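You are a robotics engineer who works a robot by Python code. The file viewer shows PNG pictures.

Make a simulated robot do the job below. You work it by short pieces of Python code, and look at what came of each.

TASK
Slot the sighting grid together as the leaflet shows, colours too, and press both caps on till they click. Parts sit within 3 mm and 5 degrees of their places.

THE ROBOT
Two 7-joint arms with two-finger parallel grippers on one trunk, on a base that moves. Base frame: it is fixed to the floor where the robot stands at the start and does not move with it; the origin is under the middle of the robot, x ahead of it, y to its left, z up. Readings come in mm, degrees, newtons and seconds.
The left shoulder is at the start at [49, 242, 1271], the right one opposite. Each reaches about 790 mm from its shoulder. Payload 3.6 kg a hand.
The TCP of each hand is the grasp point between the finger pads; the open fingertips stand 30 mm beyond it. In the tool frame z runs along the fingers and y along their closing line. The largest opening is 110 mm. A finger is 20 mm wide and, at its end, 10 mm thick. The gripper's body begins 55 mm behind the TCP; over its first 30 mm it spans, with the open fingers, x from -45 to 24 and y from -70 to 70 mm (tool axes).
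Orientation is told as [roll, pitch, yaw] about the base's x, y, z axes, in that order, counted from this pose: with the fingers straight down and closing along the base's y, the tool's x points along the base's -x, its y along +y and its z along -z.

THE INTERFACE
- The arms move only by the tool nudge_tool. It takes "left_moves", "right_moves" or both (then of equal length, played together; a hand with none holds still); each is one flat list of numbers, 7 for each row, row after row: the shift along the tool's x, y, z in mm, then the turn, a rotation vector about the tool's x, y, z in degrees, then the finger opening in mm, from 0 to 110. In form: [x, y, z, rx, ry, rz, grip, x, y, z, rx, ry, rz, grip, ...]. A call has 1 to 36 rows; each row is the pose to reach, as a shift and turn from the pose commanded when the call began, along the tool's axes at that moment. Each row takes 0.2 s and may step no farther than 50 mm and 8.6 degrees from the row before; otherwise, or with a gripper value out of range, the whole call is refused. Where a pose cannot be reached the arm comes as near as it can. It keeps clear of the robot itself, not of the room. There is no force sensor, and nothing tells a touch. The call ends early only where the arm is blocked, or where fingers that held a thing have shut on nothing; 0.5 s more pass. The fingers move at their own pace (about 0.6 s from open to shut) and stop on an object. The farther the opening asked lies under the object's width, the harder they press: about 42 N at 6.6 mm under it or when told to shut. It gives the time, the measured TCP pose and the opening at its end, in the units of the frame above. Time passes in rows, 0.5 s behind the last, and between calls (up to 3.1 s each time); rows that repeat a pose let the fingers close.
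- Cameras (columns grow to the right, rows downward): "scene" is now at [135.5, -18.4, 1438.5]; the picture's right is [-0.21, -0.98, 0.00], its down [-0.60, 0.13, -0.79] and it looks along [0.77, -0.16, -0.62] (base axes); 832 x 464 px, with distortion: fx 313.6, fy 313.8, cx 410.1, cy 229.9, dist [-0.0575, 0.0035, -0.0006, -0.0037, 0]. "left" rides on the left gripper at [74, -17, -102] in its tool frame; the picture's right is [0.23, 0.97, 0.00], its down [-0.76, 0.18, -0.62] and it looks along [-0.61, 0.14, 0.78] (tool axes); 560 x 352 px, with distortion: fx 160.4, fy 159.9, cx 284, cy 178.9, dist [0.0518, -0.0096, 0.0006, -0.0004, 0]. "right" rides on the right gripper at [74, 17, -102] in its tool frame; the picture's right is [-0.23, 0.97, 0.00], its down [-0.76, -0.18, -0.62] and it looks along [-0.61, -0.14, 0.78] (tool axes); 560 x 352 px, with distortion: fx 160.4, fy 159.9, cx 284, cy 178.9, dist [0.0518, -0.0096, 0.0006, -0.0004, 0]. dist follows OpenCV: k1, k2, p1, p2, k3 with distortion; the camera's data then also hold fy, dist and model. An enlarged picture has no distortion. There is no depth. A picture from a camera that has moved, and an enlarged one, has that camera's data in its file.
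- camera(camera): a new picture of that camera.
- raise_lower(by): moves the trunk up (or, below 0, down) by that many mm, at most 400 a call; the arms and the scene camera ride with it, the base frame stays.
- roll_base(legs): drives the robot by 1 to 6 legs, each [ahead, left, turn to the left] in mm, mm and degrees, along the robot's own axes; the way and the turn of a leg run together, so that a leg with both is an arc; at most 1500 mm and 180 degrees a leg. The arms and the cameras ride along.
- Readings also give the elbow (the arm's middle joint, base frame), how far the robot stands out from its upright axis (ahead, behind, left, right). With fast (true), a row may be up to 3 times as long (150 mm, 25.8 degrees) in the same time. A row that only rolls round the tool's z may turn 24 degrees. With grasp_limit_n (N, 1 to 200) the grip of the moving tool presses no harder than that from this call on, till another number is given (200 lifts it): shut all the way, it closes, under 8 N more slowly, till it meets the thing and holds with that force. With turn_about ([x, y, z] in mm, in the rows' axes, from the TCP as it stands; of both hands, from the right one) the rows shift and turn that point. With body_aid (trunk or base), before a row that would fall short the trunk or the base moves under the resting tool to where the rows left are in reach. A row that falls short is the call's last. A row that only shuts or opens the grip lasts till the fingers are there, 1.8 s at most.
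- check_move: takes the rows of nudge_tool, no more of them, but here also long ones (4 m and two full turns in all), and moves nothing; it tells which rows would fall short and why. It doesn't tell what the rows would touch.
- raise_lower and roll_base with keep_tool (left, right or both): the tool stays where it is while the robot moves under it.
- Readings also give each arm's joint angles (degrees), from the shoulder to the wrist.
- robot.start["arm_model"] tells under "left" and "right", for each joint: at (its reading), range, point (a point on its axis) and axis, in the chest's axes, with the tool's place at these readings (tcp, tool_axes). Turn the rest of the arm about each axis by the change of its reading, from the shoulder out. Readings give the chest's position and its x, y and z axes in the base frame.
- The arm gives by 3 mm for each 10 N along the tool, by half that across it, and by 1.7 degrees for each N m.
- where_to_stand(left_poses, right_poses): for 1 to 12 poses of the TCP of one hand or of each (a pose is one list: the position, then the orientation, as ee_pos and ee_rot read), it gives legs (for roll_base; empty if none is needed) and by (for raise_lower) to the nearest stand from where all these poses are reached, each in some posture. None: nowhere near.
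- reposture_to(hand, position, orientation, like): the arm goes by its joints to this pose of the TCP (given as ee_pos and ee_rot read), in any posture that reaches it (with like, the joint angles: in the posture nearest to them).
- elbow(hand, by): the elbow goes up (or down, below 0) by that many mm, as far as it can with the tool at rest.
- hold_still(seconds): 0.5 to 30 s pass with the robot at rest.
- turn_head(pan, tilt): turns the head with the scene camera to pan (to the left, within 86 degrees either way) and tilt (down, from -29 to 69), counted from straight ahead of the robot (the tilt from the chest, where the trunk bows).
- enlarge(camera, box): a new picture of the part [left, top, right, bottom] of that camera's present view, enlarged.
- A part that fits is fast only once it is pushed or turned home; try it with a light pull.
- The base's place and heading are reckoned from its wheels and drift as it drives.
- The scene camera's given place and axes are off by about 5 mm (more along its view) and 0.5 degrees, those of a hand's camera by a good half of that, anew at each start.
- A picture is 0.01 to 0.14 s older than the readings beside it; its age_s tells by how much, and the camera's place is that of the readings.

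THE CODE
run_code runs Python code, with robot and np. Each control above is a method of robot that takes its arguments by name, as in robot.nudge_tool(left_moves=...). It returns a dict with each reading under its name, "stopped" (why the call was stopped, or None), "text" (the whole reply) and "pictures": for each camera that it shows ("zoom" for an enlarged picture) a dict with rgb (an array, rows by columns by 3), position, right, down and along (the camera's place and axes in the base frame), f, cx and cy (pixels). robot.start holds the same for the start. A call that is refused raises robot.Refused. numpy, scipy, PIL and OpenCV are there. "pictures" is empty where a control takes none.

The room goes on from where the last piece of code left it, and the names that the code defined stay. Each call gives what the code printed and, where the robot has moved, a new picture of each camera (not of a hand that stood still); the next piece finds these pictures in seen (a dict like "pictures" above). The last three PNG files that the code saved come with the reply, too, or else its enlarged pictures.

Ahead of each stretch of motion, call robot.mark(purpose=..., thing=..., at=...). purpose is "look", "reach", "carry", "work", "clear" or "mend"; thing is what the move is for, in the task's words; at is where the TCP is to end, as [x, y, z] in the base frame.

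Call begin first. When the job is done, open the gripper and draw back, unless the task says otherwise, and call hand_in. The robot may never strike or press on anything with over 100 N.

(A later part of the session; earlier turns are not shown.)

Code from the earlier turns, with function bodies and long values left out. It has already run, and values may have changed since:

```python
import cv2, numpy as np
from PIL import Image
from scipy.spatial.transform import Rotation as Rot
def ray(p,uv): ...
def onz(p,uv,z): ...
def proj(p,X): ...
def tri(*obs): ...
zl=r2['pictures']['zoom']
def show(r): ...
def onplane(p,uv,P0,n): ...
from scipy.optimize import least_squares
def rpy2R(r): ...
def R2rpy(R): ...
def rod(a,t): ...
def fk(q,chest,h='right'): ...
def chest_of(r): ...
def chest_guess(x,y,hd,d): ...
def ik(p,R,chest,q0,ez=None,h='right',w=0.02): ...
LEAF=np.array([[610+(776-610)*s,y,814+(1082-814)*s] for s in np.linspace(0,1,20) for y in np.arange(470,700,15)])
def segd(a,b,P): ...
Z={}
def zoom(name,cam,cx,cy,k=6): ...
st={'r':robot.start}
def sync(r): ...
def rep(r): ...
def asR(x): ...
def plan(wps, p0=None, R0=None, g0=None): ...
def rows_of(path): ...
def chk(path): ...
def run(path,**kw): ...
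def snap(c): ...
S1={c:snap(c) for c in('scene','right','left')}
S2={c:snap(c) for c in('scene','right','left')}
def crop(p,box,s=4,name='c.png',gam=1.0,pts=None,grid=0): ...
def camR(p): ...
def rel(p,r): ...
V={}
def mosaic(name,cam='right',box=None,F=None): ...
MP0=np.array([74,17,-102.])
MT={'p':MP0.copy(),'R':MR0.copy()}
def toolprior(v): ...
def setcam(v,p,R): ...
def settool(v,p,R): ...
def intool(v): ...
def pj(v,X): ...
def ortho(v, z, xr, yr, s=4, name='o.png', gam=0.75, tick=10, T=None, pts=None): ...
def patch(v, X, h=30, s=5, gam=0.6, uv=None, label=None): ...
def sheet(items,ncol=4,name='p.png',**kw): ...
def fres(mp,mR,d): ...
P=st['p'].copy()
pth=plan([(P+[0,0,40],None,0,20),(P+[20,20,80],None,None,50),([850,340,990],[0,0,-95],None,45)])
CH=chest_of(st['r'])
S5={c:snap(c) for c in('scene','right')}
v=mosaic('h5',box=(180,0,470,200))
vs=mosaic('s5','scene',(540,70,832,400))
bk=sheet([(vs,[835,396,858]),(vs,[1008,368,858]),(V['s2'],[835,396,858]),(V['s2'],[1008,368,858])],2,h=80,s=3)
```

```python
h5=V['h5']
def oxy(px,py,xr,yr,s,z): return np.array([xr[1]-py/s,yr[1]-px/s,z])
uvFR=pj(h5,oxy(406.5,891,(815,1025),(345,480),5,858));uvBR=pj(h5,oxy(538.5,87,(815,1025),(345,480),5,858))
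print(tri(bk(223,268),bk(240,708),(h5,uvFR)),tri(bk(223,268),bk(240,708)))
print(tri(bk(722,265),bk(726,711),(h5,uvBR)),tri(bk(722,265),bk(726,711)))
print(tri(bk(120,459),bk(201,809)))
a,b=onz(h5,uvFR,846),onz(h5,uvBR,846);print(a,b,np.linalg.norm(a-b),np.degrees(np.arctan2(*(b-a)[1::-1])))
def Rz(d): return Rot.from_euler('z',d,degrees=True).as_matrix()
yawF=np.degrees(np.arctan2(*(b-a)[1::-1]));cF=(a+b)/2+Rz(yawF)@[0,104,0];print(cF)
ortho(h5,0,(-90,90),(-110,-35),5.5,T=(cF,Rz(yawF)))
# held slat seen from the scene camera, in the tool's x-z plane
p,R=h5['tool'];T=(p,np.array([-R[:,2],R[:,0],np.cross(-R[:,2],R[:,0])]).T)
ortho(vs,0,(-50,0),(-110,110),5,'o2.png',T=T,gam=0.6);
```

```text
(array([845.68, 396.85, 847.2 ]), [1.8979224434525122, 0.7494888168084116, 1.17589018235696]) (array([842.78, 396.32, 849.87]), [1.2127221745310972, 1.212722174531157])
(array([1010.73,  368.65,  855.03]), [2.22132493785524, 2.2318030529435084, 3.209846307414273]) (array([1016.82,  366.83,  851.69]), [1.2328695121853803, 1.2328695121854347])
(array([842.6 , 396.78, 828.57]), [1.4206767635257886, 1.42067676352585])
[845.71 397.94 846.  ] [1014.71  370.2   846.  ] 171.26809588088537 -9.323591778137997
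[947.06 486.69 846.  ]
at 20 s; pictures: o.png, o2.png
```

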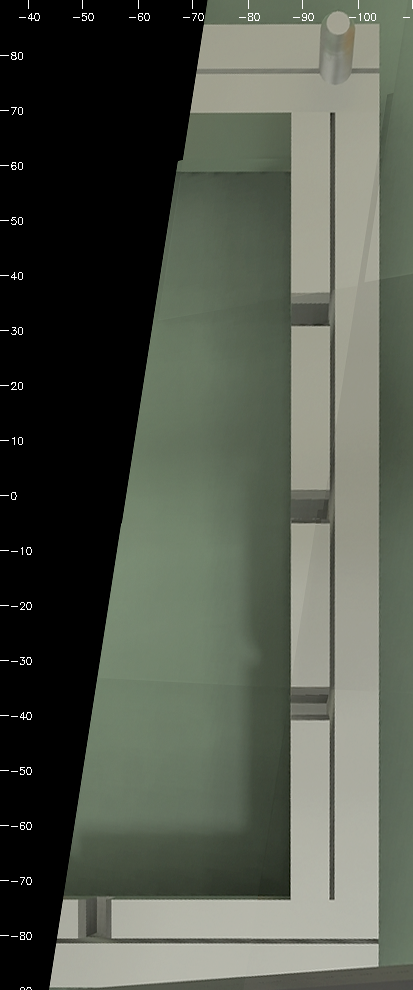

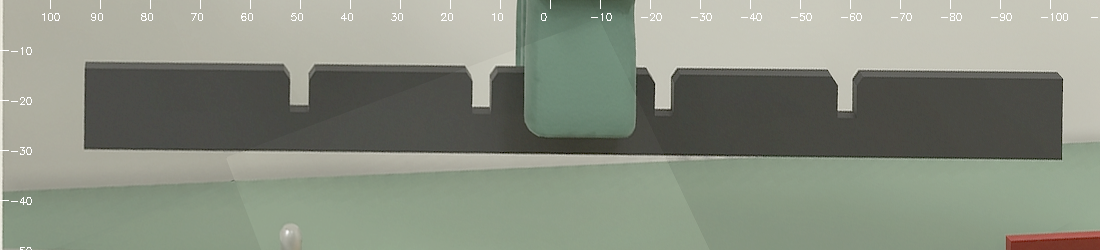

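```python
from scipy.ndimage import map_coordinates, gaussian_filter1d
def frame_edges():
    E=[]
    for s in(-1,1):
        E+=[([88*s,-104,0],[88*s,104,0]),([-86,106*s,0],[86,106*s,0])]
        for c in(-72,-36,0,36,72): E.append(([72*s,c-13,0],[72*s,c+13,0]))
        for c in(-54,-18,18,54): E.append(([c-13,90*s,0],[c+13,90*s,0]))
        for d in(-3,3):
            for c in(-36,0,36): E.append(([c+d,91.5*s,0],[c+d,95.5*s,0]))
            for c in(-54,-18,18,54): E.append(([73.5*s,c+d,0],[77.5*s,c+d,0]))
    return E
def samples(E,step=3):
    P=[];D=[];I=[]
    for i,(a,b) in enumerate(E):
        a,b=np.array(a,float),np.array(b,float);L=np.linalg.norm(b-a);n=max(3,int(L/step))
        for s in np.linspace(0,1,n): P.append(a+(b-a)*s);D.append((b-a)/L);I.append(i)
    return np.array(P),np.array(D),np.array(I)
def find_edges(v,X,D,rad,thr=3.0):
    if 'f32' not in v: v['f32']=[(255*(v['rgb'][...,c]/255.)**0.7).astype(np.float32) for c in range(3)]
    uv=pj(v,X);t=pj(v,X+D*0.5)-uv;t/=np.linalg.norm(t,axis=1)[:,None];n=np.stack([-t[:,1],t[:,0]],1)
    ss=np.arange(-rad-2,rad+2.01,0.5);tt=np.array([-2,-1,0,1,2.])
    G=uv[:,None,None]+n[:,None,None]*ss[None,:,None,None]+t[:,None,None]*tt[None,None,:,None]
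    pr=np.stack([map_coordinates(c,[G[...,1],G[...,0]],order=1,cval=0) for c in v['f32']],-1)
    ok=(pr.sum(-1).min((1,2))>0)&((X-v['position'])@v['along']>20)
    g=np.linalg.norm(gaussian_filter1d(pr.mean(2),1.5,axis=1,order=1),axis=-1)*2/np.sqrt(3)
    g[:,:4]=0;g[:,-4:]=0
    k=g.argmax(1).clip(1,len(ss)-2);i=np.arange(len(k));a,b,c=g[i,k-1],g[i,k],g[i,k+1]
    off=ss[k]+0.25*(a-c)/(a-2*b+c-1e-9)
    ok&=(b>thr)&(k>4)&(k<len(ss)-5)
    return uv+n*off[:,None],n,ok,off
def hidden(v,X,gap=None,bar=None):
    # points hidden by the gripper (or by a held slat) in a hand view
    if v.get('cam')!='right': return np.zeros(len(X),bool)
    d=((X-v['position'])@camR(v))@MT['R'].T;o=MT['p'];gap=v['read']['gap']
    def at(z): return o+d*((z-o[2])/d[:,2])[:,None]
    q=at(-55);h=(q[:,0]<27)&(abs(q[:,1])<72)
    for z in np.arange(-55,31,5):
        q=at(z);h|=(abs(q[:,0])<12)&(abs(q[:,1])>gap/2-1.5)&(abs(q[:,1])<gap/2+(12 if z>15 else 22))
    if bar:
        for z in(bar[1],bar[1]+16):
            q=at(z);h|=(abs(q[:,0])<bar[0]+10)&(abs(q[:,1])<3)
    return h
def fit(views,E,p,R,dof=(0,1,2,3,4,5),rads=(14,7,3,2.5),step=3,bar=None,mask=True,draw='fit.png',extra=None,thr=3.):
    P,D,I=samples(E,step);p=np.array(p,float);R=R.copy()
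    for rad in rads:
        obs=[]
        for v in views:
            X=P@R.T+p;m,n,ok,off=find_edges(v,X,D@R.T,rad,thr)
            if mask: ok&=~hidden(v,X,bar=bar)
            if extra: ok&=extra(v,P)
            obs.append((v,P[ok],m[ok],n[ok],I[ok]))
        def pose(x):
            y=np.zeros(6);y[list(dof)]=x;return p+y[:3],Rot.from_rotvec(np.radians(y[3:])).as_matrix()@R
        def f(x):
            a,B=pose(x);return np.concatenate([((pj(v,Q@B.T+a)-m)*n).sum(1) for v,Q,m,n,_ in obs]+[0.05*x])
        s=least_squares(f,np.zeros(len(dof)),loss='cauchy',f_scale=max(0.5,rad/4));p,R=pose(s.x)
    e=s.fun[:-len(dof)];inl=abs(e)<1.2
    info='n=%d inl=%d rms=%.2f'%(len(e),inl.sum(),np.sqrt((e[inl]**2).mean()))
    if draw:
        v,Q,m,n,_=obs[0];im=(255*(v['rgb']/255.)**0.7).astype(np.uint8);uv=pj(v,Q@R.T+p)
        for u,ee in zip(uv,e): cv2.circle(im,(int(round(u[0])),int(round(u[1]))),2,(255,0,255) if abs(ee)<1.2 else (0,200,255),-1)
        l,t=np.maximum(uv.min(0)-40,0).astype(int);r_,b=(uv.max(0)+40).astype(int);im=im[t:b,l:r_]
        k=min(1,1300/max(im.shape));Image.fromarray(cv2.resize(im,None,fx=k,fy=k,interpolation=cv2.INTER_AREA)).save(draw)
    fit.last=(obs,e)
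    return p,R,info
def eul(R): return Rot.from_matrix(R).as_euler('xyz',degrees=True)
FE=frame_edges()
c0=cF+Rz(yawF)@[-1.5,2,-1.4]
pF,RF,info=fit([h5],FE,c0,Rz(yawF),dof=(0,1,2,5),bar=(97,19));print(pF,eul(RF),info)
print(*[(a,eul(b),c) for a,b,c in [fit([h5],FE,pF,RF,bar=(97,19),draw=None)]])
# slat model: x along, y across, z down from its top face (as the tool's axes)
def bar_edges(L,ns,ch=2.9):
    E=[];xs=[-L/2-ch+0.5]+list(ns)+[L/2+ch-0.5]
    for a,b in zip(xs[:-1],xs[1:]):
        for y in(-1.5,1.5): E.append(([a+ch+1,y,0],[b-ch-1,y,0]))
    for x in [-L/2,L/2]+[n+d for n in ns for d in(-ch,ch)]: E.append(([x,-.7,0],[x,.7,0]))
    return E
BL=bar_edges(193,(-54,-18,18,54));BS=bar_edges(157,(-36,0,36))
for n in('h4','h5'):
    pb,Rb,info=fit([intool(V[n])],BL,[1.7,0.3,19],np.eye(3),dof=(0,1,2,5),rads=(6,4,2.5),draw='fit2.png',thr=1.5);print(pb,eul(Rb),info)
    obs,e=fit.last;print({int(i):round(float(e[obs[0][4]==i].mean()),2) for i in set(obs[0][4])})
```

```text
[945.87 489.01 844.7 ] [ 0.    0.   -9.36] n=132 inl=130 rms=0.41
(array([945.86, 489.02, 842.83]), array([-1.18, -0.14, -9.37]), 'n=132 inl=132 rms=0.33')
[ 1.92  0.28 18.04] [0.   0.   0.06] n=49 inl=46 rms=0.13
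{6: 0.08, 7: -0.1, 8: 0.09, 9: -0.09, 17: 0.1, 18: -2.28, 19: 0.09}
[ 1.9   0.29 18.16] [0.   0.   0.03] n=44 inl=44 rms=0.12
{6: 0.08, 7: -0.1, 8: 0.11, 9: -0.09, 17: 0.21, 19: -0.04}
at 20 s; pictures: fit.png, fit2.png
```

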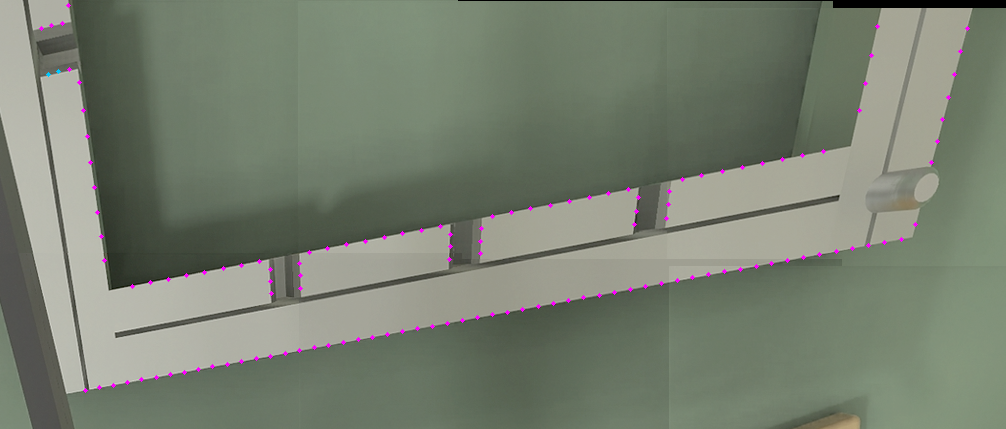

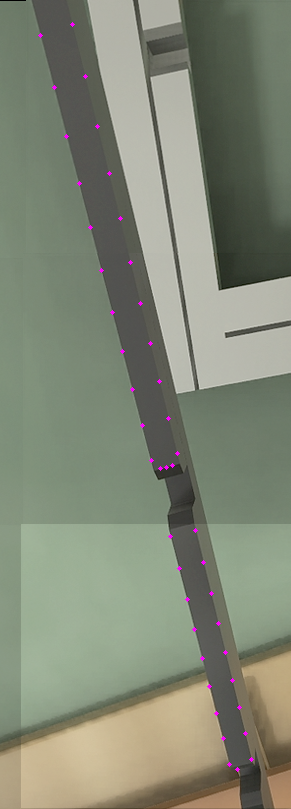

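```python
st['p']=np.array([848.1,341.4,989.5]);st['R']=rpy2R([0,0.05,-95.02])
def predict(path,q=None,every=2):
    q=np.array(st['r']['right_joint angles'],float) if q is None else q
    for i,(p,R,g) in enumerate(path):
        q,e=ik(p,R,CH,q);pts=fk(q,CH)[2]
        if i%every==0 or i==len(path)-1: print(i,q.round(0),round(e,1),'elbow',pts[3].round(0),'leaf',round(min(segd(pts[3],pts[5],LEAF),segd(pts[1],pts[3],LEAF))))
    return q
LEAF=np.array([[597+(750-597)*s,y,828+(1096-828)*s] for s in np.linspace(0,1,20) for y in np.arange(450,750,15)])
def goal(pF,RF,local,Rl,pb,Rb):
    # tool pose that puts the held part's frame (pb,Rb in tool) at (local,Rl) in the grid frame
    R=RF@Rl@Rb.T;return pF+RF@np.array(local,float)-R@pb,R
RL90=rpy2R([0,0,-90])
gp,gR=goal(pF,RF,[-36,0,16+8],RL90,pb,Rb);print(gp,R2rpy(gR))
pth=plan([(gp+[-5,-12,30],gR,0,40),(gp+[0,0,8],None,None,30),(gp,None,None)])
predict(pth)
if 'every row' in chk(pth):
    robot.mark(purpose="carry",thing="first black long slat",at=list(gp-[0,0,24]))
    r=run(pth)
    v=mosaic('h6',box=(170,0,480,205));print(v['prior'][0],R2rpy(v['prior'][1]))
    p1,R1,info=fit([v],FE,pF,RF,dof=(0,1,2,5),bar=(97,18),rads=(25,14,7,3));print(p1,eul(R1),info)
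    p1,R1,info=fit([v],FE,p1,R1,bar=(97,18),rads=(5,3,2.5));print(p1,eul(R1),info)
```

```text
[909.76 493.04 886.85] [  0.     0.   -99.33]
0 [ 135.   67.  -90.  101. -131.  142.  -58.] 0.0 elbow [ 794.  108. 1060.] leaf 152
2 [ 127.   58.  -88.   91. -130.  134.  -52.] 0.0 elbow [ 808.  158. 1052.] leaf 138
4 [ 122.   48.  -87.   79. -131.  128.  -50.] 0.0 elbow [ 812.  215. 1042.] leaf 136
6 [ 117.   46.  -86.   77. -131.  124.  -48.] 0.0 elbow [ 814.  225. 1026.] leaf 140
7 rows: every row is in reach
t 22.1 pos [908.8, 493.2, 885.9] rot [0.2, -0.3, -99.2] gap 2.1 | cmd [909.76 493.04 886.85] [  0.     0.   -99.33] | q [118.0, 46.6, -86.7, 76.9, -130.3, 123.7, -47.8] elbow [810.8, 224.9, 1025.8] stopped None
[910.03 492.43 886.  ] [  0.2   -0.2  -99.22]
[945.75 490.17 844.85] [ 0.    0.   -9.44] n=191 inl=119 rms=0.67
[945.46 490.36 844.88] [-0.44 -0.38 -9.4 ] n=201 inl=198 rms=0.38
at 22 s; pictures: scene, right, fit.png
```

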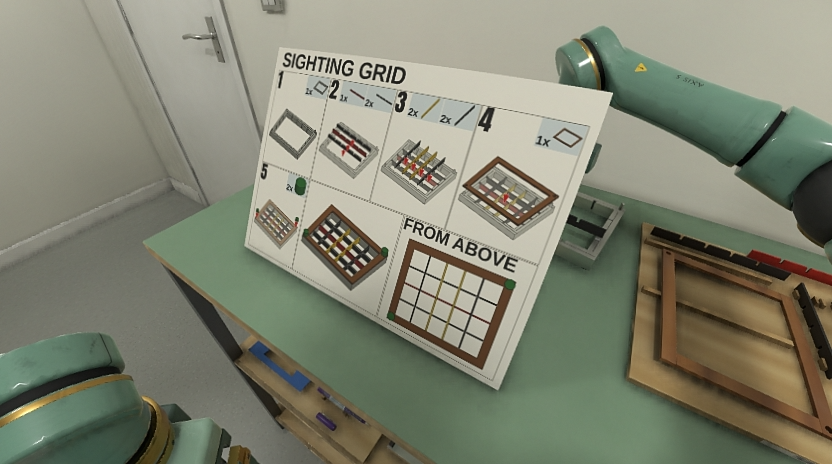

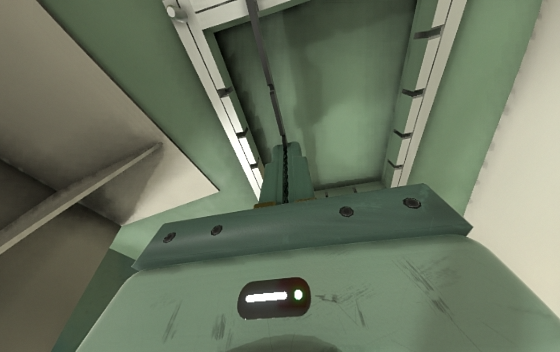

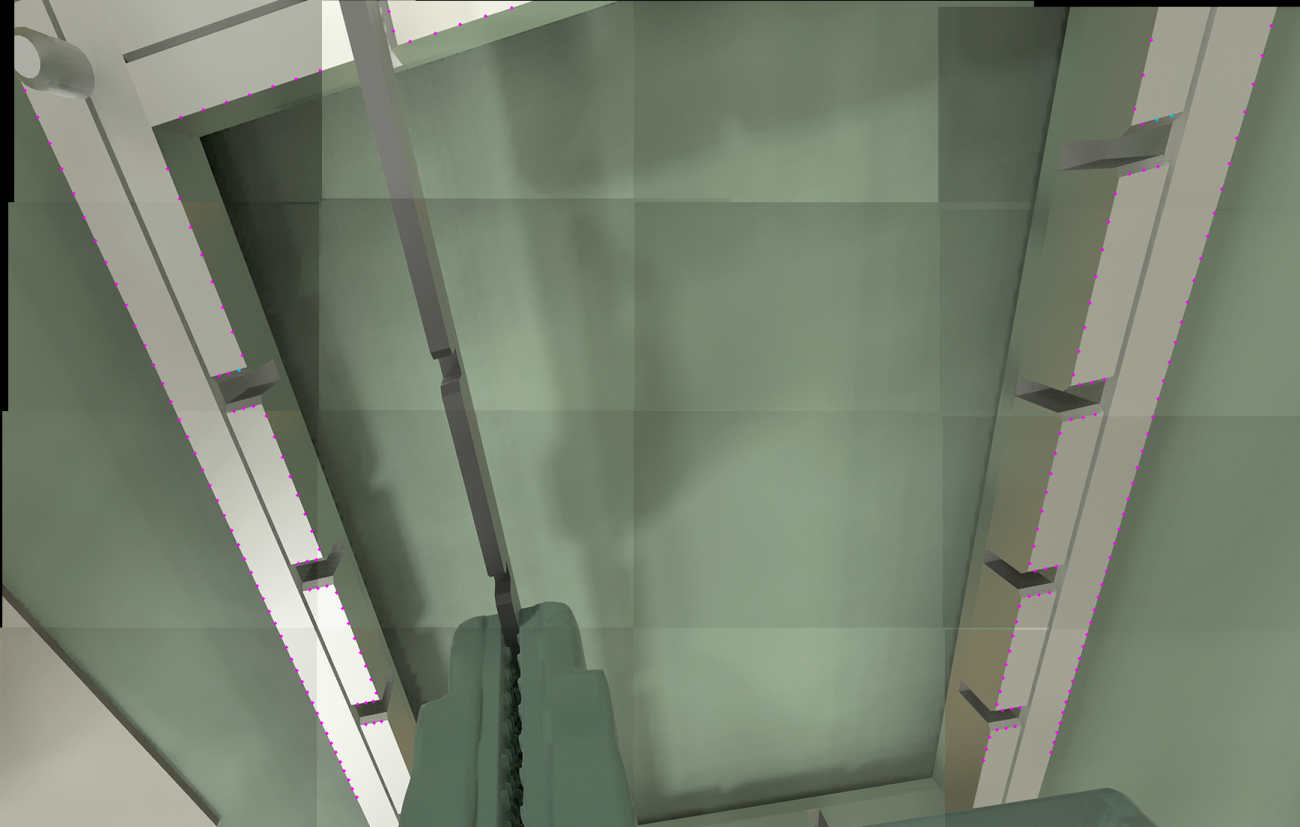

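```python
def set_mount(dRtool):
    MT['R']=dRtool@MT['R']
    s=least_squares(lambda x:fres(MP0+x[:3],MT['R'],x[3]),np.zeros(4));MT['p']=MP0+s.x[:3];print('mount',MT['p'],s.x,s.cost)
    for v in V.values():
        if v['cam']=='right': settool(v,*v['prior'])
v=V['h6'];Rt=v['tool'][1]
dW=Rz(eul(R1)[2])@R1.T
set_mount(Rt.T@Rot.from_rotvec(0.8*Rot.from_matrix(dW).as_rotvec()).as_matrix()@Rt)
def locate(v,bar=None,E=None,p0=None,R0=None,rads=(25,14,7,3),**kw):
    p,R,_=fit([v],E or FE,pF if p0 is None else p0,RF if R0 is None else R0,dof=(0,1,2,5),bar=bar,rads=rads,draw=None,**kw)
    p,R,info=fit([v],E or FE,p,R,bar=bar,rads=(5,3,2.5),**kw);print('frame',p,eul(R),info);return p,R
def held(v,E,p0,R0=np.eye(3),rads=(6,4,2.5),dof=(0,1,2,5)):
    p,R,info=fit([intool(v)],E,p0,R0,dof=dof,rads=rads,draw='fit2.png',thr=1.5)
    obs,e=fit.last;print('held',p,eul(R),info,{int(i):round(float(e[obs[0][4]==i].mean()),1) for i in set(obs[0][4])});return p,R
def ends(v,p1,R1,pb,Rb,L):
    p,R=v['tool'];X=np.array([[L/2,0,16],[0,0,16],[-L/2,0,16]])@Rb.T+pb
    E_=(X@R.T+p-p1)@R1;print('slat bottom (camera end, middle, far end) in frame:',*E_);return E_
p1,R1=locate(v,(97,18));pb,Rb=held(v,BL,pb);E_=ends(v,p1,R1,pb,Rb,193)
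zoom('s6','scene',595,230);
```

```text
mount [  73.     14.3  -104.01] [-1.   -2.7  -2.01  1.02] 13.870726842545286
frame [945.41 490.43 844.65] [-0.09 -0.09 -9.4 ] n=198 inl=196 rms=0.39
held [ 1.78  0.39 18.08] [ 0.    0.   -0.02] n=45 inl=45 rms=0.14 {6: 0.1, 7: -0.1, 8: 0.1, 9: -0.1, 17: 0.1, 19: -0.1}
slat bottom (camera end, middle, far end) in frame: [-35.06  94.34   7.12] [-34.72  -2.16   7.31] [-34.39 -98.66   7.51]
at 22 s; pictures: fit.png, fit2.png
```

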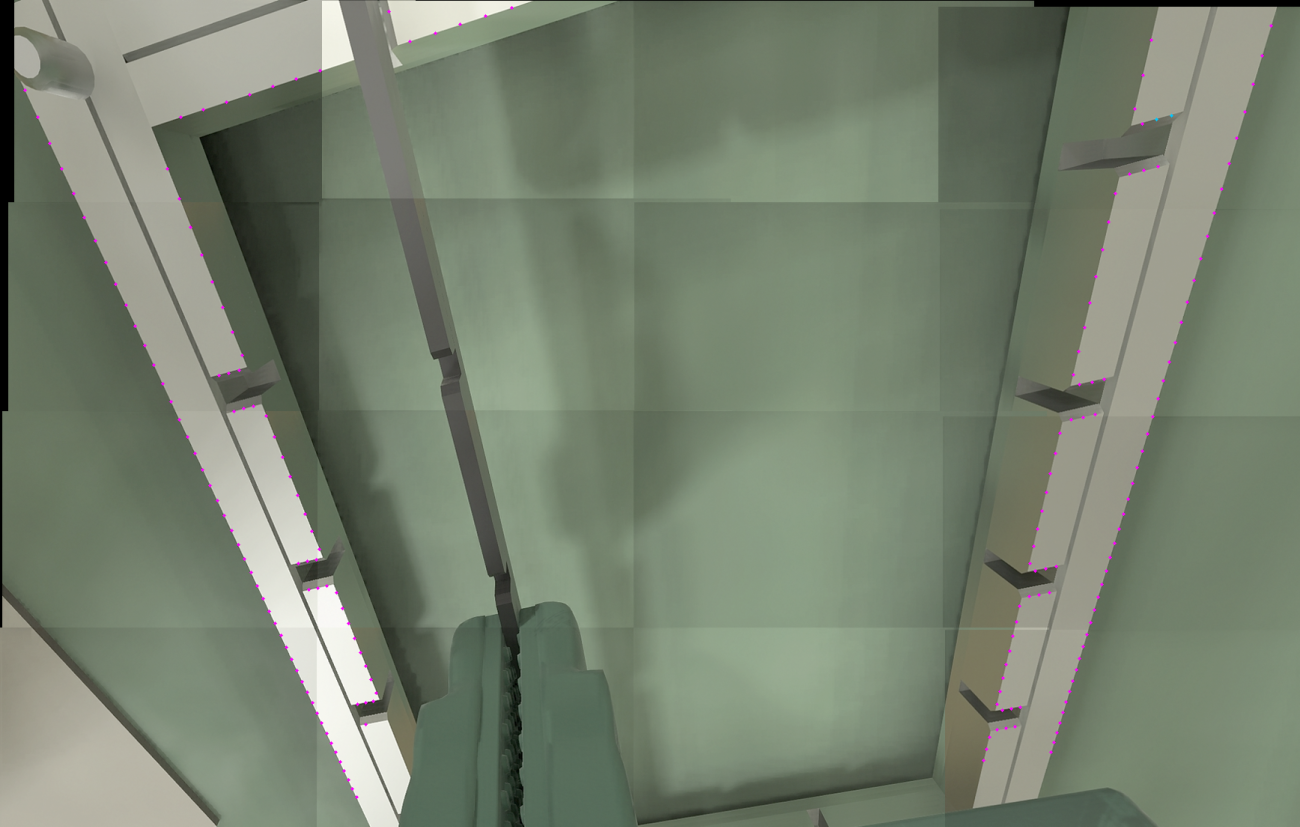

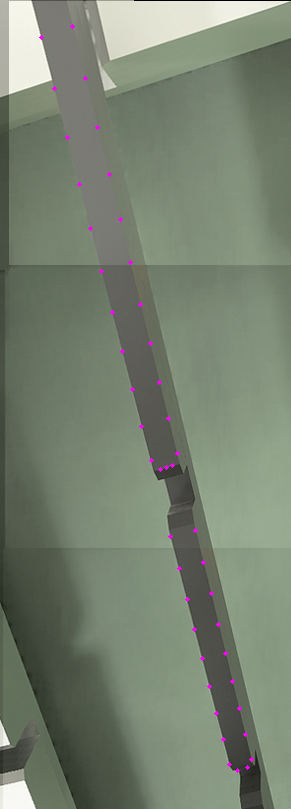

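```python
def corrected(v,p1,R1,local,Rl,pb,Rb,tilt=False):
    # new commanded pose: the measured error is added to the present command
    p,R=v['tool'];gp,gR=goal(p1,R1,local,Rl,pb,Rb)
    rv=Rot.from_matrix(gR@R.T).as_rotvec()
    if not tilt: rv[:2]=0
    dR=Rot.from_rotvec(rv).as_matrix()
    gp=p1+R1@np.array(local,float)-dR@R@pb
    return st['p']+gp-p,dR@st['R']
cp,cR=corrected(v,p1,R1,[-36,0,16+2.5],RL90,pb,Rb,True);print(cp,R2rpy(cR))
r=run(plan([(cp,cR,0,4)]))
v=mosaic('h7',box=(170,0,480,205));print(v['prior'][0],R2rpy(v['prior'][1]))
p1,R1=locate(v,(97,18));pb,Rb=held(v,BL,pb);E_=ends(v,p1,R1,pb,Rb,193)
ortho(v,0,(-24,4),(-30,80),8,'o.png',T=(p1+R1@[72,0,0],R1@np.array([[0,0,1],[0,1,0],[-1,0,0.]]).T),tick=4)
Image.fromarray(zoom('s7','scene',595,230)['rgb']).save('s.png')
```

```text
[908.91 495.29 882.03] [ -0.11   0.12 -99.54]
t 23.0 pos [907.4, 495.8, 881.6] rot [-0.3, 0.0, -99.7] gap 2.1 | cmd [908.91 495.29 882.03] [ -0.11   0.12 -99.54] | q [117.2, 46.4, -86.1, 77.0, -130.0, 123.1, -46.7] elbow [812.8, 224.3, 1023.1] stopped None
[907.37 495.53 882.54] [ -0.33   0.08 -99.69]
frame [944.28 490.82 845.21] [-0.12  0.13 -9.33] n=196 inl=193 rms=0.40
held [ 1.8   0.4  17.95] [ 0.    0.   -0.02] n=45 inl=45 rms=0.17 {6: 0.1, 7: -0.1, 8: 0.1, 9: -0.1, 17: 0.1, 19: -0.1}
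slat bottom (camera end, middle, far end) in frame: [-36.4   97.     3.66] [-36.98   0.5    3.3 ] [-37.56 -96.     2.95]
at 23 s; pictures: scene, right, fit2.png, o.png, s.png
```

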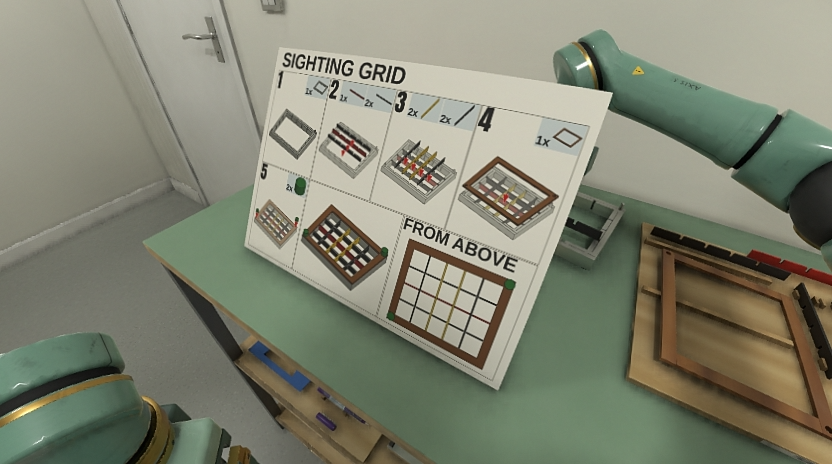

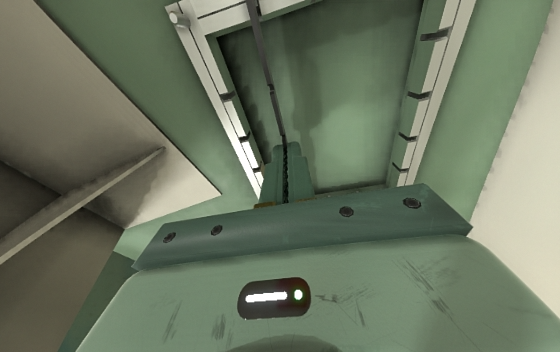

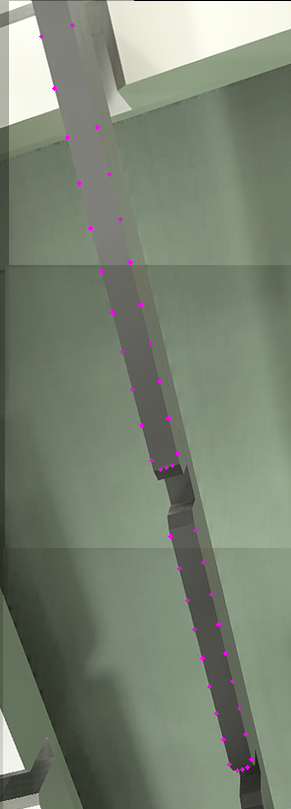

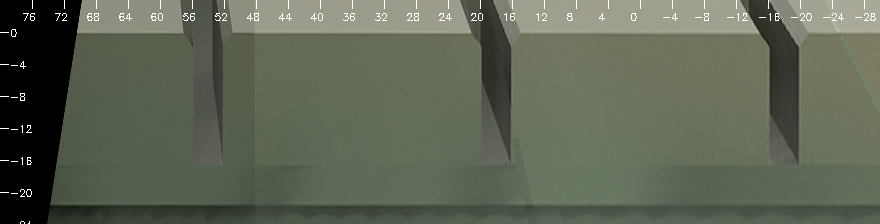

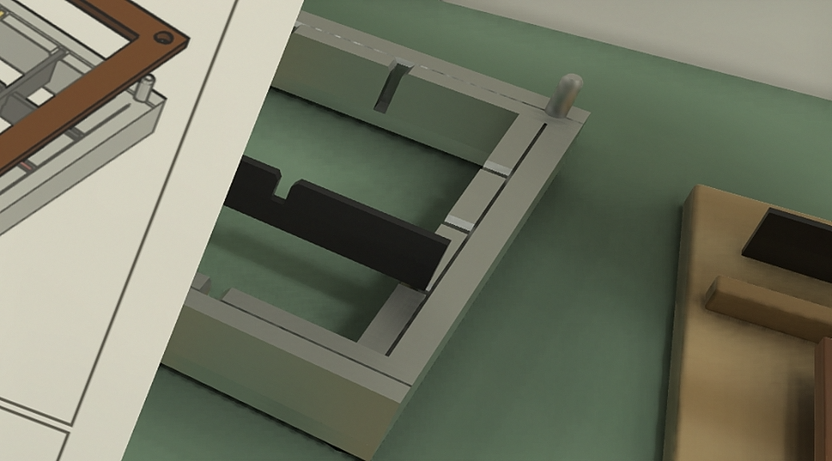

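```python
def blend(cp,cR,k):
    return st['p']+k*(cp-st['p']),Rot.from_rotvec(k*Rot.from_matrix(cR@st['R'].T).as_rotvec()).as_matrix()@st['R']
cp,cR=corrected(v,p1,R1,[-36,0,16+3.3],RL90,pb,Rb,True);cp,cR=blend(cp,cR,0.65);print(cp,R2rpy(cR))
r=run(plan([(cp-[0,0,1.5],cR,0,4),(cp-[0,0,9],cR,0,3)]))
v=mosaic('h8',box=(170,0,480,205));print(v['prior'][0],R2rpy(v['prior'][1]))
p1,R1=locate(v,(97,18));pb,Rb=held(v,BL,pb);E_=ends(v,p1,R1,pb,Rb,193)
Image.fromarray(zoom('s8','scene',595,230)['rgb']).save('s.png')
```

```text
[909.43 494.96 882.03] [  0.02  -0.02 -99.31]
t 24.0 pos [908.7, 496.2, 871.8] rot [0.1, -0.2, -99.2] gap 2.1 | cmd [909.43 494.96 873.03] [  0.02  -0.02 -99.31] | q [116.1, 46.5, -86.2, 77.3, -130.2, 121.9, -46.4] elbow [812.1, 227.4, 1024.0] stopped None
[908.69 495.37 872.05] [  0.1   -0.17 -99.22]
frame [944.88 490.41 844.24] [ 0.02  0.02 -9.37] n=179 inl=173 rms=0.38
held [ 2.71  0.83 13.89] [ 0.    0.   -0.27] n=45 inl=44 rms=0.22 {6: -0.3, 7: 0.1, 8: 0.1, 9: -0.0, 17: -0.0, 18: 0.7}
slat bottom (camera end, middle, far end) in frame: [-36.35  98.13  -2.41] [-35.64   1.63  -2.09] [-34.93 -94.87  -1.77]
at 24 s; pictures: scene, right, fit.png, fit2.png, s.png
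```

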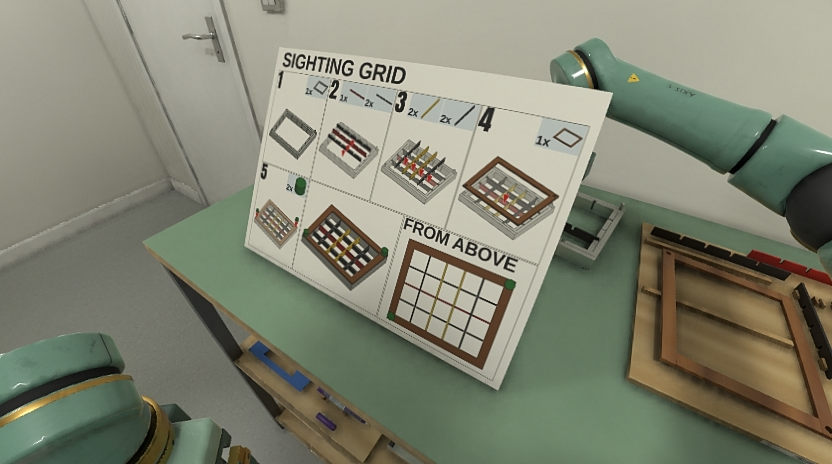

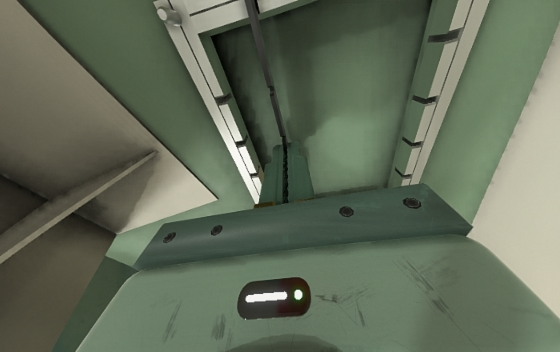

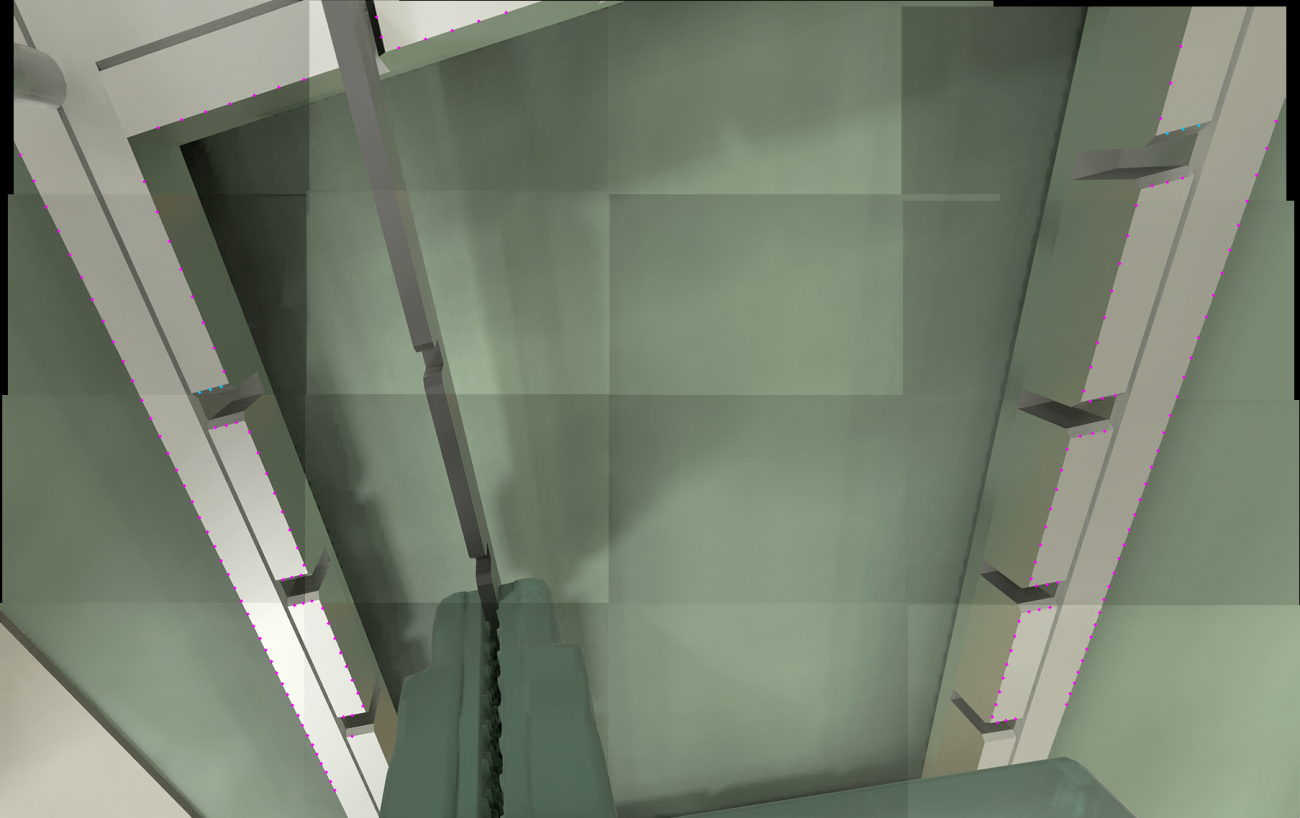

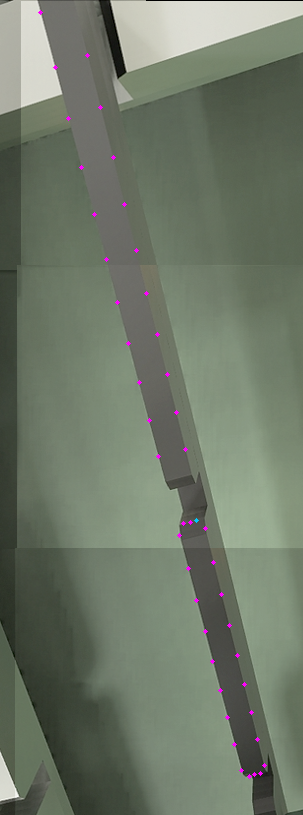

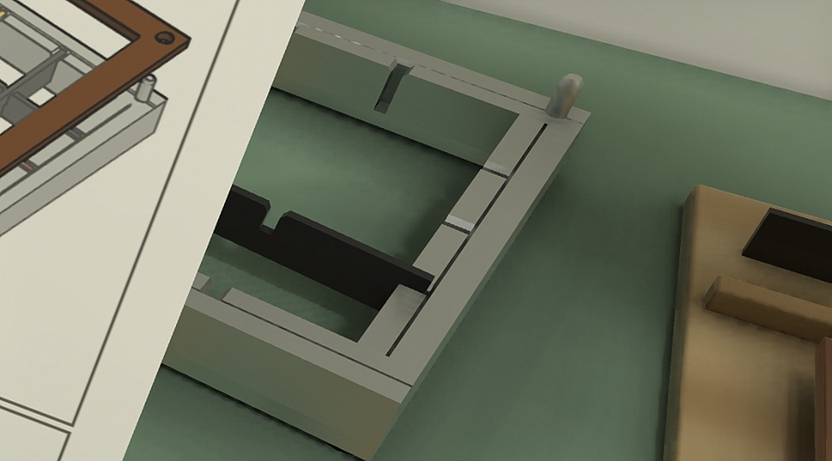

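```python
def inframe(v,p,R):
    w=dict(v);setcam(w,R.T@(v['position']-p),R.T@camR(v));return w
def side(vf,u,wr,zr=(-20,24),s=10,name='o.png',gam=0.55):
    return ortho(vf,0,zr,wr,s,name,T=(np.array([u,0,0.]),np.array([[0,0,1],[0,1,0],[-1,0,0.]]).T),tick=4,gam=gam)
s8=dict(Z['s8']);s7=dict(Z['s7']);s6=dict(Z['s6'])
obj=np.array([[-88,-106,0],[88,-106,0],[-72,-90,0],[72,-90,0],[-72,-57,0],[-88,-106,-21.5]],float)
img=np.array([[402,401.5],[590,114],[357.5,342],[519,115],[231,289],[369,462]],float)
K=np.array([[s8['f'],0,s8['cx']],[0,s8['f'],s8['cy']],[0,0,1]])
ok,rv,tv=cv2.solvePnP(obj,img,K,None,flags=cv2.SOLVEPNP_SQPNP);Rc=cv2.Rodrigues(rv)[0]
setcam(s8,-Rc.T@tv[:,0],Rc.T)
vis=lambda v,P:(P[:,1]<-45)
a,B,info=fit([s8],FE,np.zeros(3),np.eye(3),rads=(3,2.5,2),extra=vis,step=2);print(info)
s8=inframe(s8,a,B);print(s8['position'],RF.T@(Z['s8']['position']-p1));SC=(s8['position'],camR(s8))
for s in(s6,s7): setcam(s,*SC)
Image.fromarray(np.vstack([side(s,u,(-108,-40),(-16,28),8,None) for s,u in((s6,-34.45-1.5),(s7,-37.5-1.5),(s8,-37.5))])).save('o.png')
pb2,Rb2=held(v,BL,[1.8,0.4,17.5],Rot.from_euler('y',2.8,degrees=True).as_matrix(),dof=(0,1,2,4,5));ends(v,p1,R1,pb2,Rb2,193)
ortho(inframe(v,p1,R1),0,(-80,0),(80,108),12,'o2.png',tick=4);
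```

```text
n=246 inl=246 rms=0.17
[-500.27 -126.3   308.76] [-505.94 -132.08  315.96]
held [ 1.35  0.26 18.78] [0.   4.23 0.22] n=48 inl=45 rms=0.09 {6: 0.0, 7: -0.1, 8: -0.0, 9: 0.1, 17: 0.0, 18: -2.4, 19: 0.1}
slat bottom (camera end, middle, far end) in frame: [-36.09  97.7   -0.14] [-36.2    1.44  -6.94] [-36.31 -94.82 -13.73]
at 24 s; pictures: o.png, fit2.png, o2.png
```

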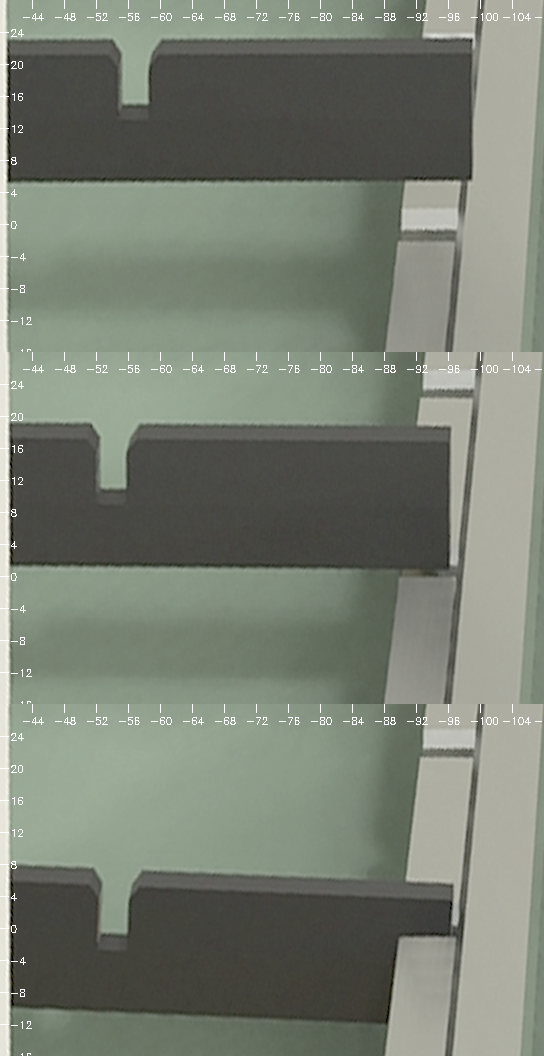

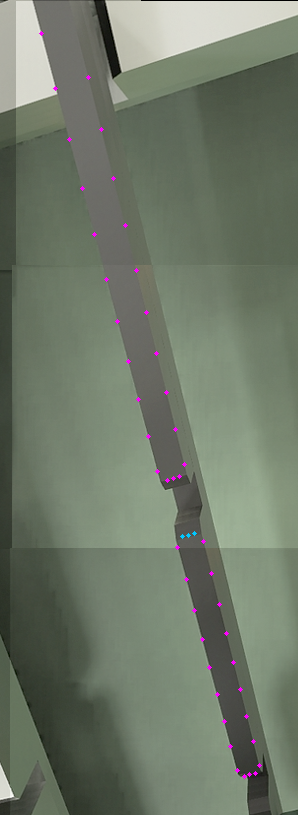

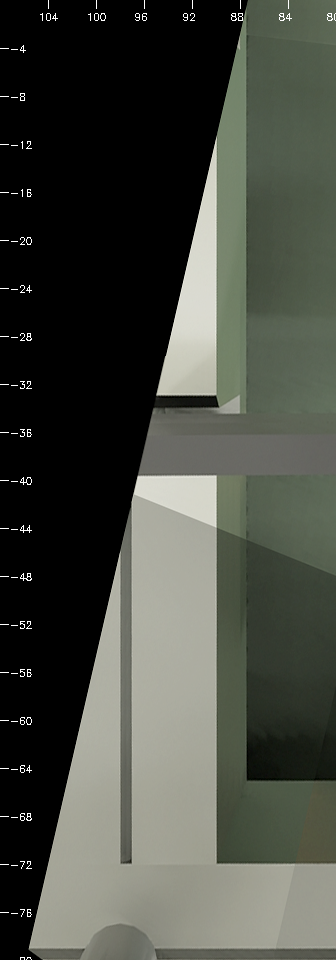

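```python
def bar_model(L,ns,up=True):
    # full wire model with the side (+1/-1/0) from which each edge is seen
    E=[];S=[];ch=3.0;w=1.9
    def add(a,b,s): E.append((a,b));S.append(s)
    zt,zb=(0,16) if up else (16,0)
    xs=[-L/2-ch+0.5]+list(ns)+[L/2+ch-0.5]
    for y in(-1.5,1.5):
        sg=int(np.sign(y))
        for a,b in zip(xs[:-1],xs[1:]):
            add([a+ch+1,y,zt],[b-ch-1,y,zt],0 if up else sg);add([a+ch+1,y,zb],[b-ch-1,y,zb],sg if up else 0)
        for x in(-L/2,L/2): add([x,y,2],[x,y,14],2*sg)
        for n in ns:
            for d in(-w,w): add([n+d,y,3 if up else 13],[n+d,y,5.5 if up else 10.5],2*sg)
    for x in [-L/2,L/2]+([n+d for n in ns for d in(-ch,ch)] if up else []): add([x,-.7,0],[x,.7,0],0)
    return E,S
ML,SL=bar_model(192,(-54,-18,18,54))
def barvis(p,R):
    def f(v,P):
        c=R.T@(v['position']-p);X=P@R.T+p
        ok=(P[:,2]<0.1)|(np.sign(P[:,1])==np.sign(c[1]))
        if v.get('cam')=='right': ok&=(P[:,0]>26)&((P[:,2]<0.1)|(P[:,2]>15.9))
        else: ok&=(P[:,0]<-43)
        return ok&~((X[:,2]<0.5)&(abs(X[:,1])>87))
    return f
for hn,s,z0,t0 in(('h7',s7,17.3,0.3),('h8',s8,7.7,2.3)):
    a,B=locate(V[hn],(97,18),draw=None);hv=inframe(V[hn],a,B)
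    p0=np.array([-37 if hn=='h7' else -36,-0.3,z0]);R0=Rot.from_euler('x',t0,degrees=True).as_matrix()@RL90
    q,Q,info=fit([hv,s],ML,p0,R0,dof=(0,1,2,3,5),rads=(5,3,2),mask=False,extra=barvis(p0,R0),thr=1.2,step=2)
    tp,tR=V[hn]['tool'];tp=B.T@(tp-a);tR=B.T@tR
    print(hn,q,R2rpy(Q),info,'bottom ends',q+Q@[96,0,16],q+Q@[-96,0,16],'| in tool',tR.T@(q-tp),eul(tR.T@Q),'tool',tp,R2rpy(tR))
```

```text
Traceback (most recent call last):
  File "code33", line 27, in <module>
    a,B=locate(V[hn],(97,18),draw=None);hv=inframe(V[hn],a,B)
        ~~~~~~^^^^^^^^^^^^^^^^^^^^^^^^^
  File "code29", line 11, in locate
    p,R,_=fit([v],E or FE,pF if p0 is None else p0,RF if R0 is None else R0,dof=(0,1,2,5),bar=bar,rads=rads,draw=None,**kw)
          ~~~^^^^^^^^^^^^^^^^^^^^^^^^^^^^^^^^^^^^^^^^^^^^^^^^^^^^^^^^^^^^^^^^^^^^^^^^^^^^^^^^^^^^^^^^^^^^^^^^^^^^^^^^^^^^^^
TypeError: fit() got multiple values for keyword argument 'draw'
at 24 s; pictures: none, as the robot has not moved
```

```python
def locate(v,bar=None,E=None,p0=None,R0=None,rads=(25,14,7,3),draw=None,**kw):
    p,R,_=fit([v],E or FE,pF if p0 is None else p0,RF if R0 is None else R0,dof=(0,1,2,5),bar=bar,rads=rads,draw=None,**kw)
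    p,R,info=fit([v],E or FE,p,R,bar=bar,rads=(5,3,2.5),draw=draw,**kw);print('frame',p,eul(R),info);return p,R
for hn,s,z0,t0 in(('h7',s7,17.3,0.3),('h8',s8,7.7,2.3)):
    a,B=locate(V[hn],(97,18));hv=inframe(V[hn],a,B)
    p0=np.array([-37 if hn=='h7' else -36,-0.3,z0]);R0=Rot.from_euler('x',t0,degrees=True).as_matrix()@RL90
    q,Q,info=fit([hv,s],ML,p0,R0,dof=(0,1,2,3,5),rads=(5,3,2),mask=False,extra=barvis(p0,R0),thr=1.2,step=2)
    tp,tR=V[hn]['tool'];tp=B.T@(tp-a);tR=B.T@tR
    print(hn,q,R2rpy(Q),eul(Q@RL90.T),info,'bottom ends',q+Q@[96,0,16],q+Q@[-96,0,16],'| in tool',tR.T@(q-tp),eul(tR.T@Q),'tool',tp,R2rpy(tR))
```

```text
frame [944.28 490.82 845.21] [-0.12  0.13 -9.33] n=196 inl=193 rms=0.40
h7 [-37.16  -0.23  17.41] [  0.     0.22 -90.33] [ 0.22 -0.   -0.33] n=173 inl=165 rms=0.27 bottom ends [-36.6   95.83   1.78] [-37.72 -96.17   1.04] | in tool [ 1.11  0.18 19.85] [-0.2   0.01 -0.03] tool [-37.27  -1.42  37.25] [ -0.2    0.21 -90.36]
frame [944.88 490.41 844.24] [ 0.02  0.02 -9.37] n=179 inl=173 rms=0.38
h8 [-36.3   -0.28   8.12] [ -0.     2.65 -89.88] [2.65 0.   0.12] n=158 inl=131 rms=0.30 bottom ends [-36.5   96.35  -3.42] [-36.1  -95.44 -12.31] | in tool [ 0.76  0.19 19.68] [0.11 2.84 0.04] tool [-36.52  -0.98  27.8 ] [  0.11  -0.19 -89.85]
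at 24 s; pictures: fit.png
```

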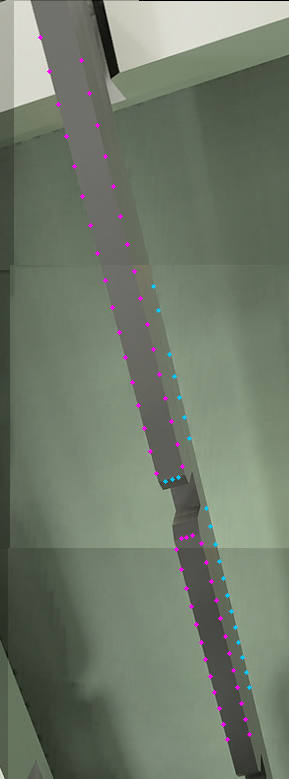

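```python
robot.mark(purpose="work",thing="first black long slat",at=list(st['p']-[0,0,9]))
cp=st['p']+RF@[0.5,0.1,0];cR=Rz(-0.1)@st['R']
r=run(plan([(cp-[0,0,9.5],cR,0,3.2)]))
v=mosaic('h9',box=(170,0,480,205))
def toolinframe(v,a,B):
    tp,tR=v['tool'];tp=B.T@(tp-a);tR=B.T@tR;print('tool in frame',tp,eul(tR@RL90.T));return tp,tR
p1,R1=locate(v,(97,18),draw='fit.png');toolinframe(v,p1,R1)
s=dict(zoom('s9','scene',595,230));setcam(s,*SC);Image.fromarray(s['rgb']).save('s.png');side(s,-37.5,(-108,-40),(-22,12),10);
```

```text
t 24.9 pos [909.3, 495.8, 864.2] rot [-0.1, -0.9, -99.1] gap 2.1 | cmd [909.94 494.97 863.53] [  0.02  -0.02 -99.41] | q [115.3, 46.1, -86.5, 76.7, -130.3, 121.5, -46.4] elbow [817.8, 226.8, 1017.2] stopped None
frame [944.68 490.01 844.48] [-0.23  0.18 -9.3 ] n=164 inl=161 rms=0.40
tool in frame [-36.27  -0.75  20.24] [-0.66 -0.11  0.18]
at 25 s; pictures: scene, right, fit.png, s.png, o.png
```

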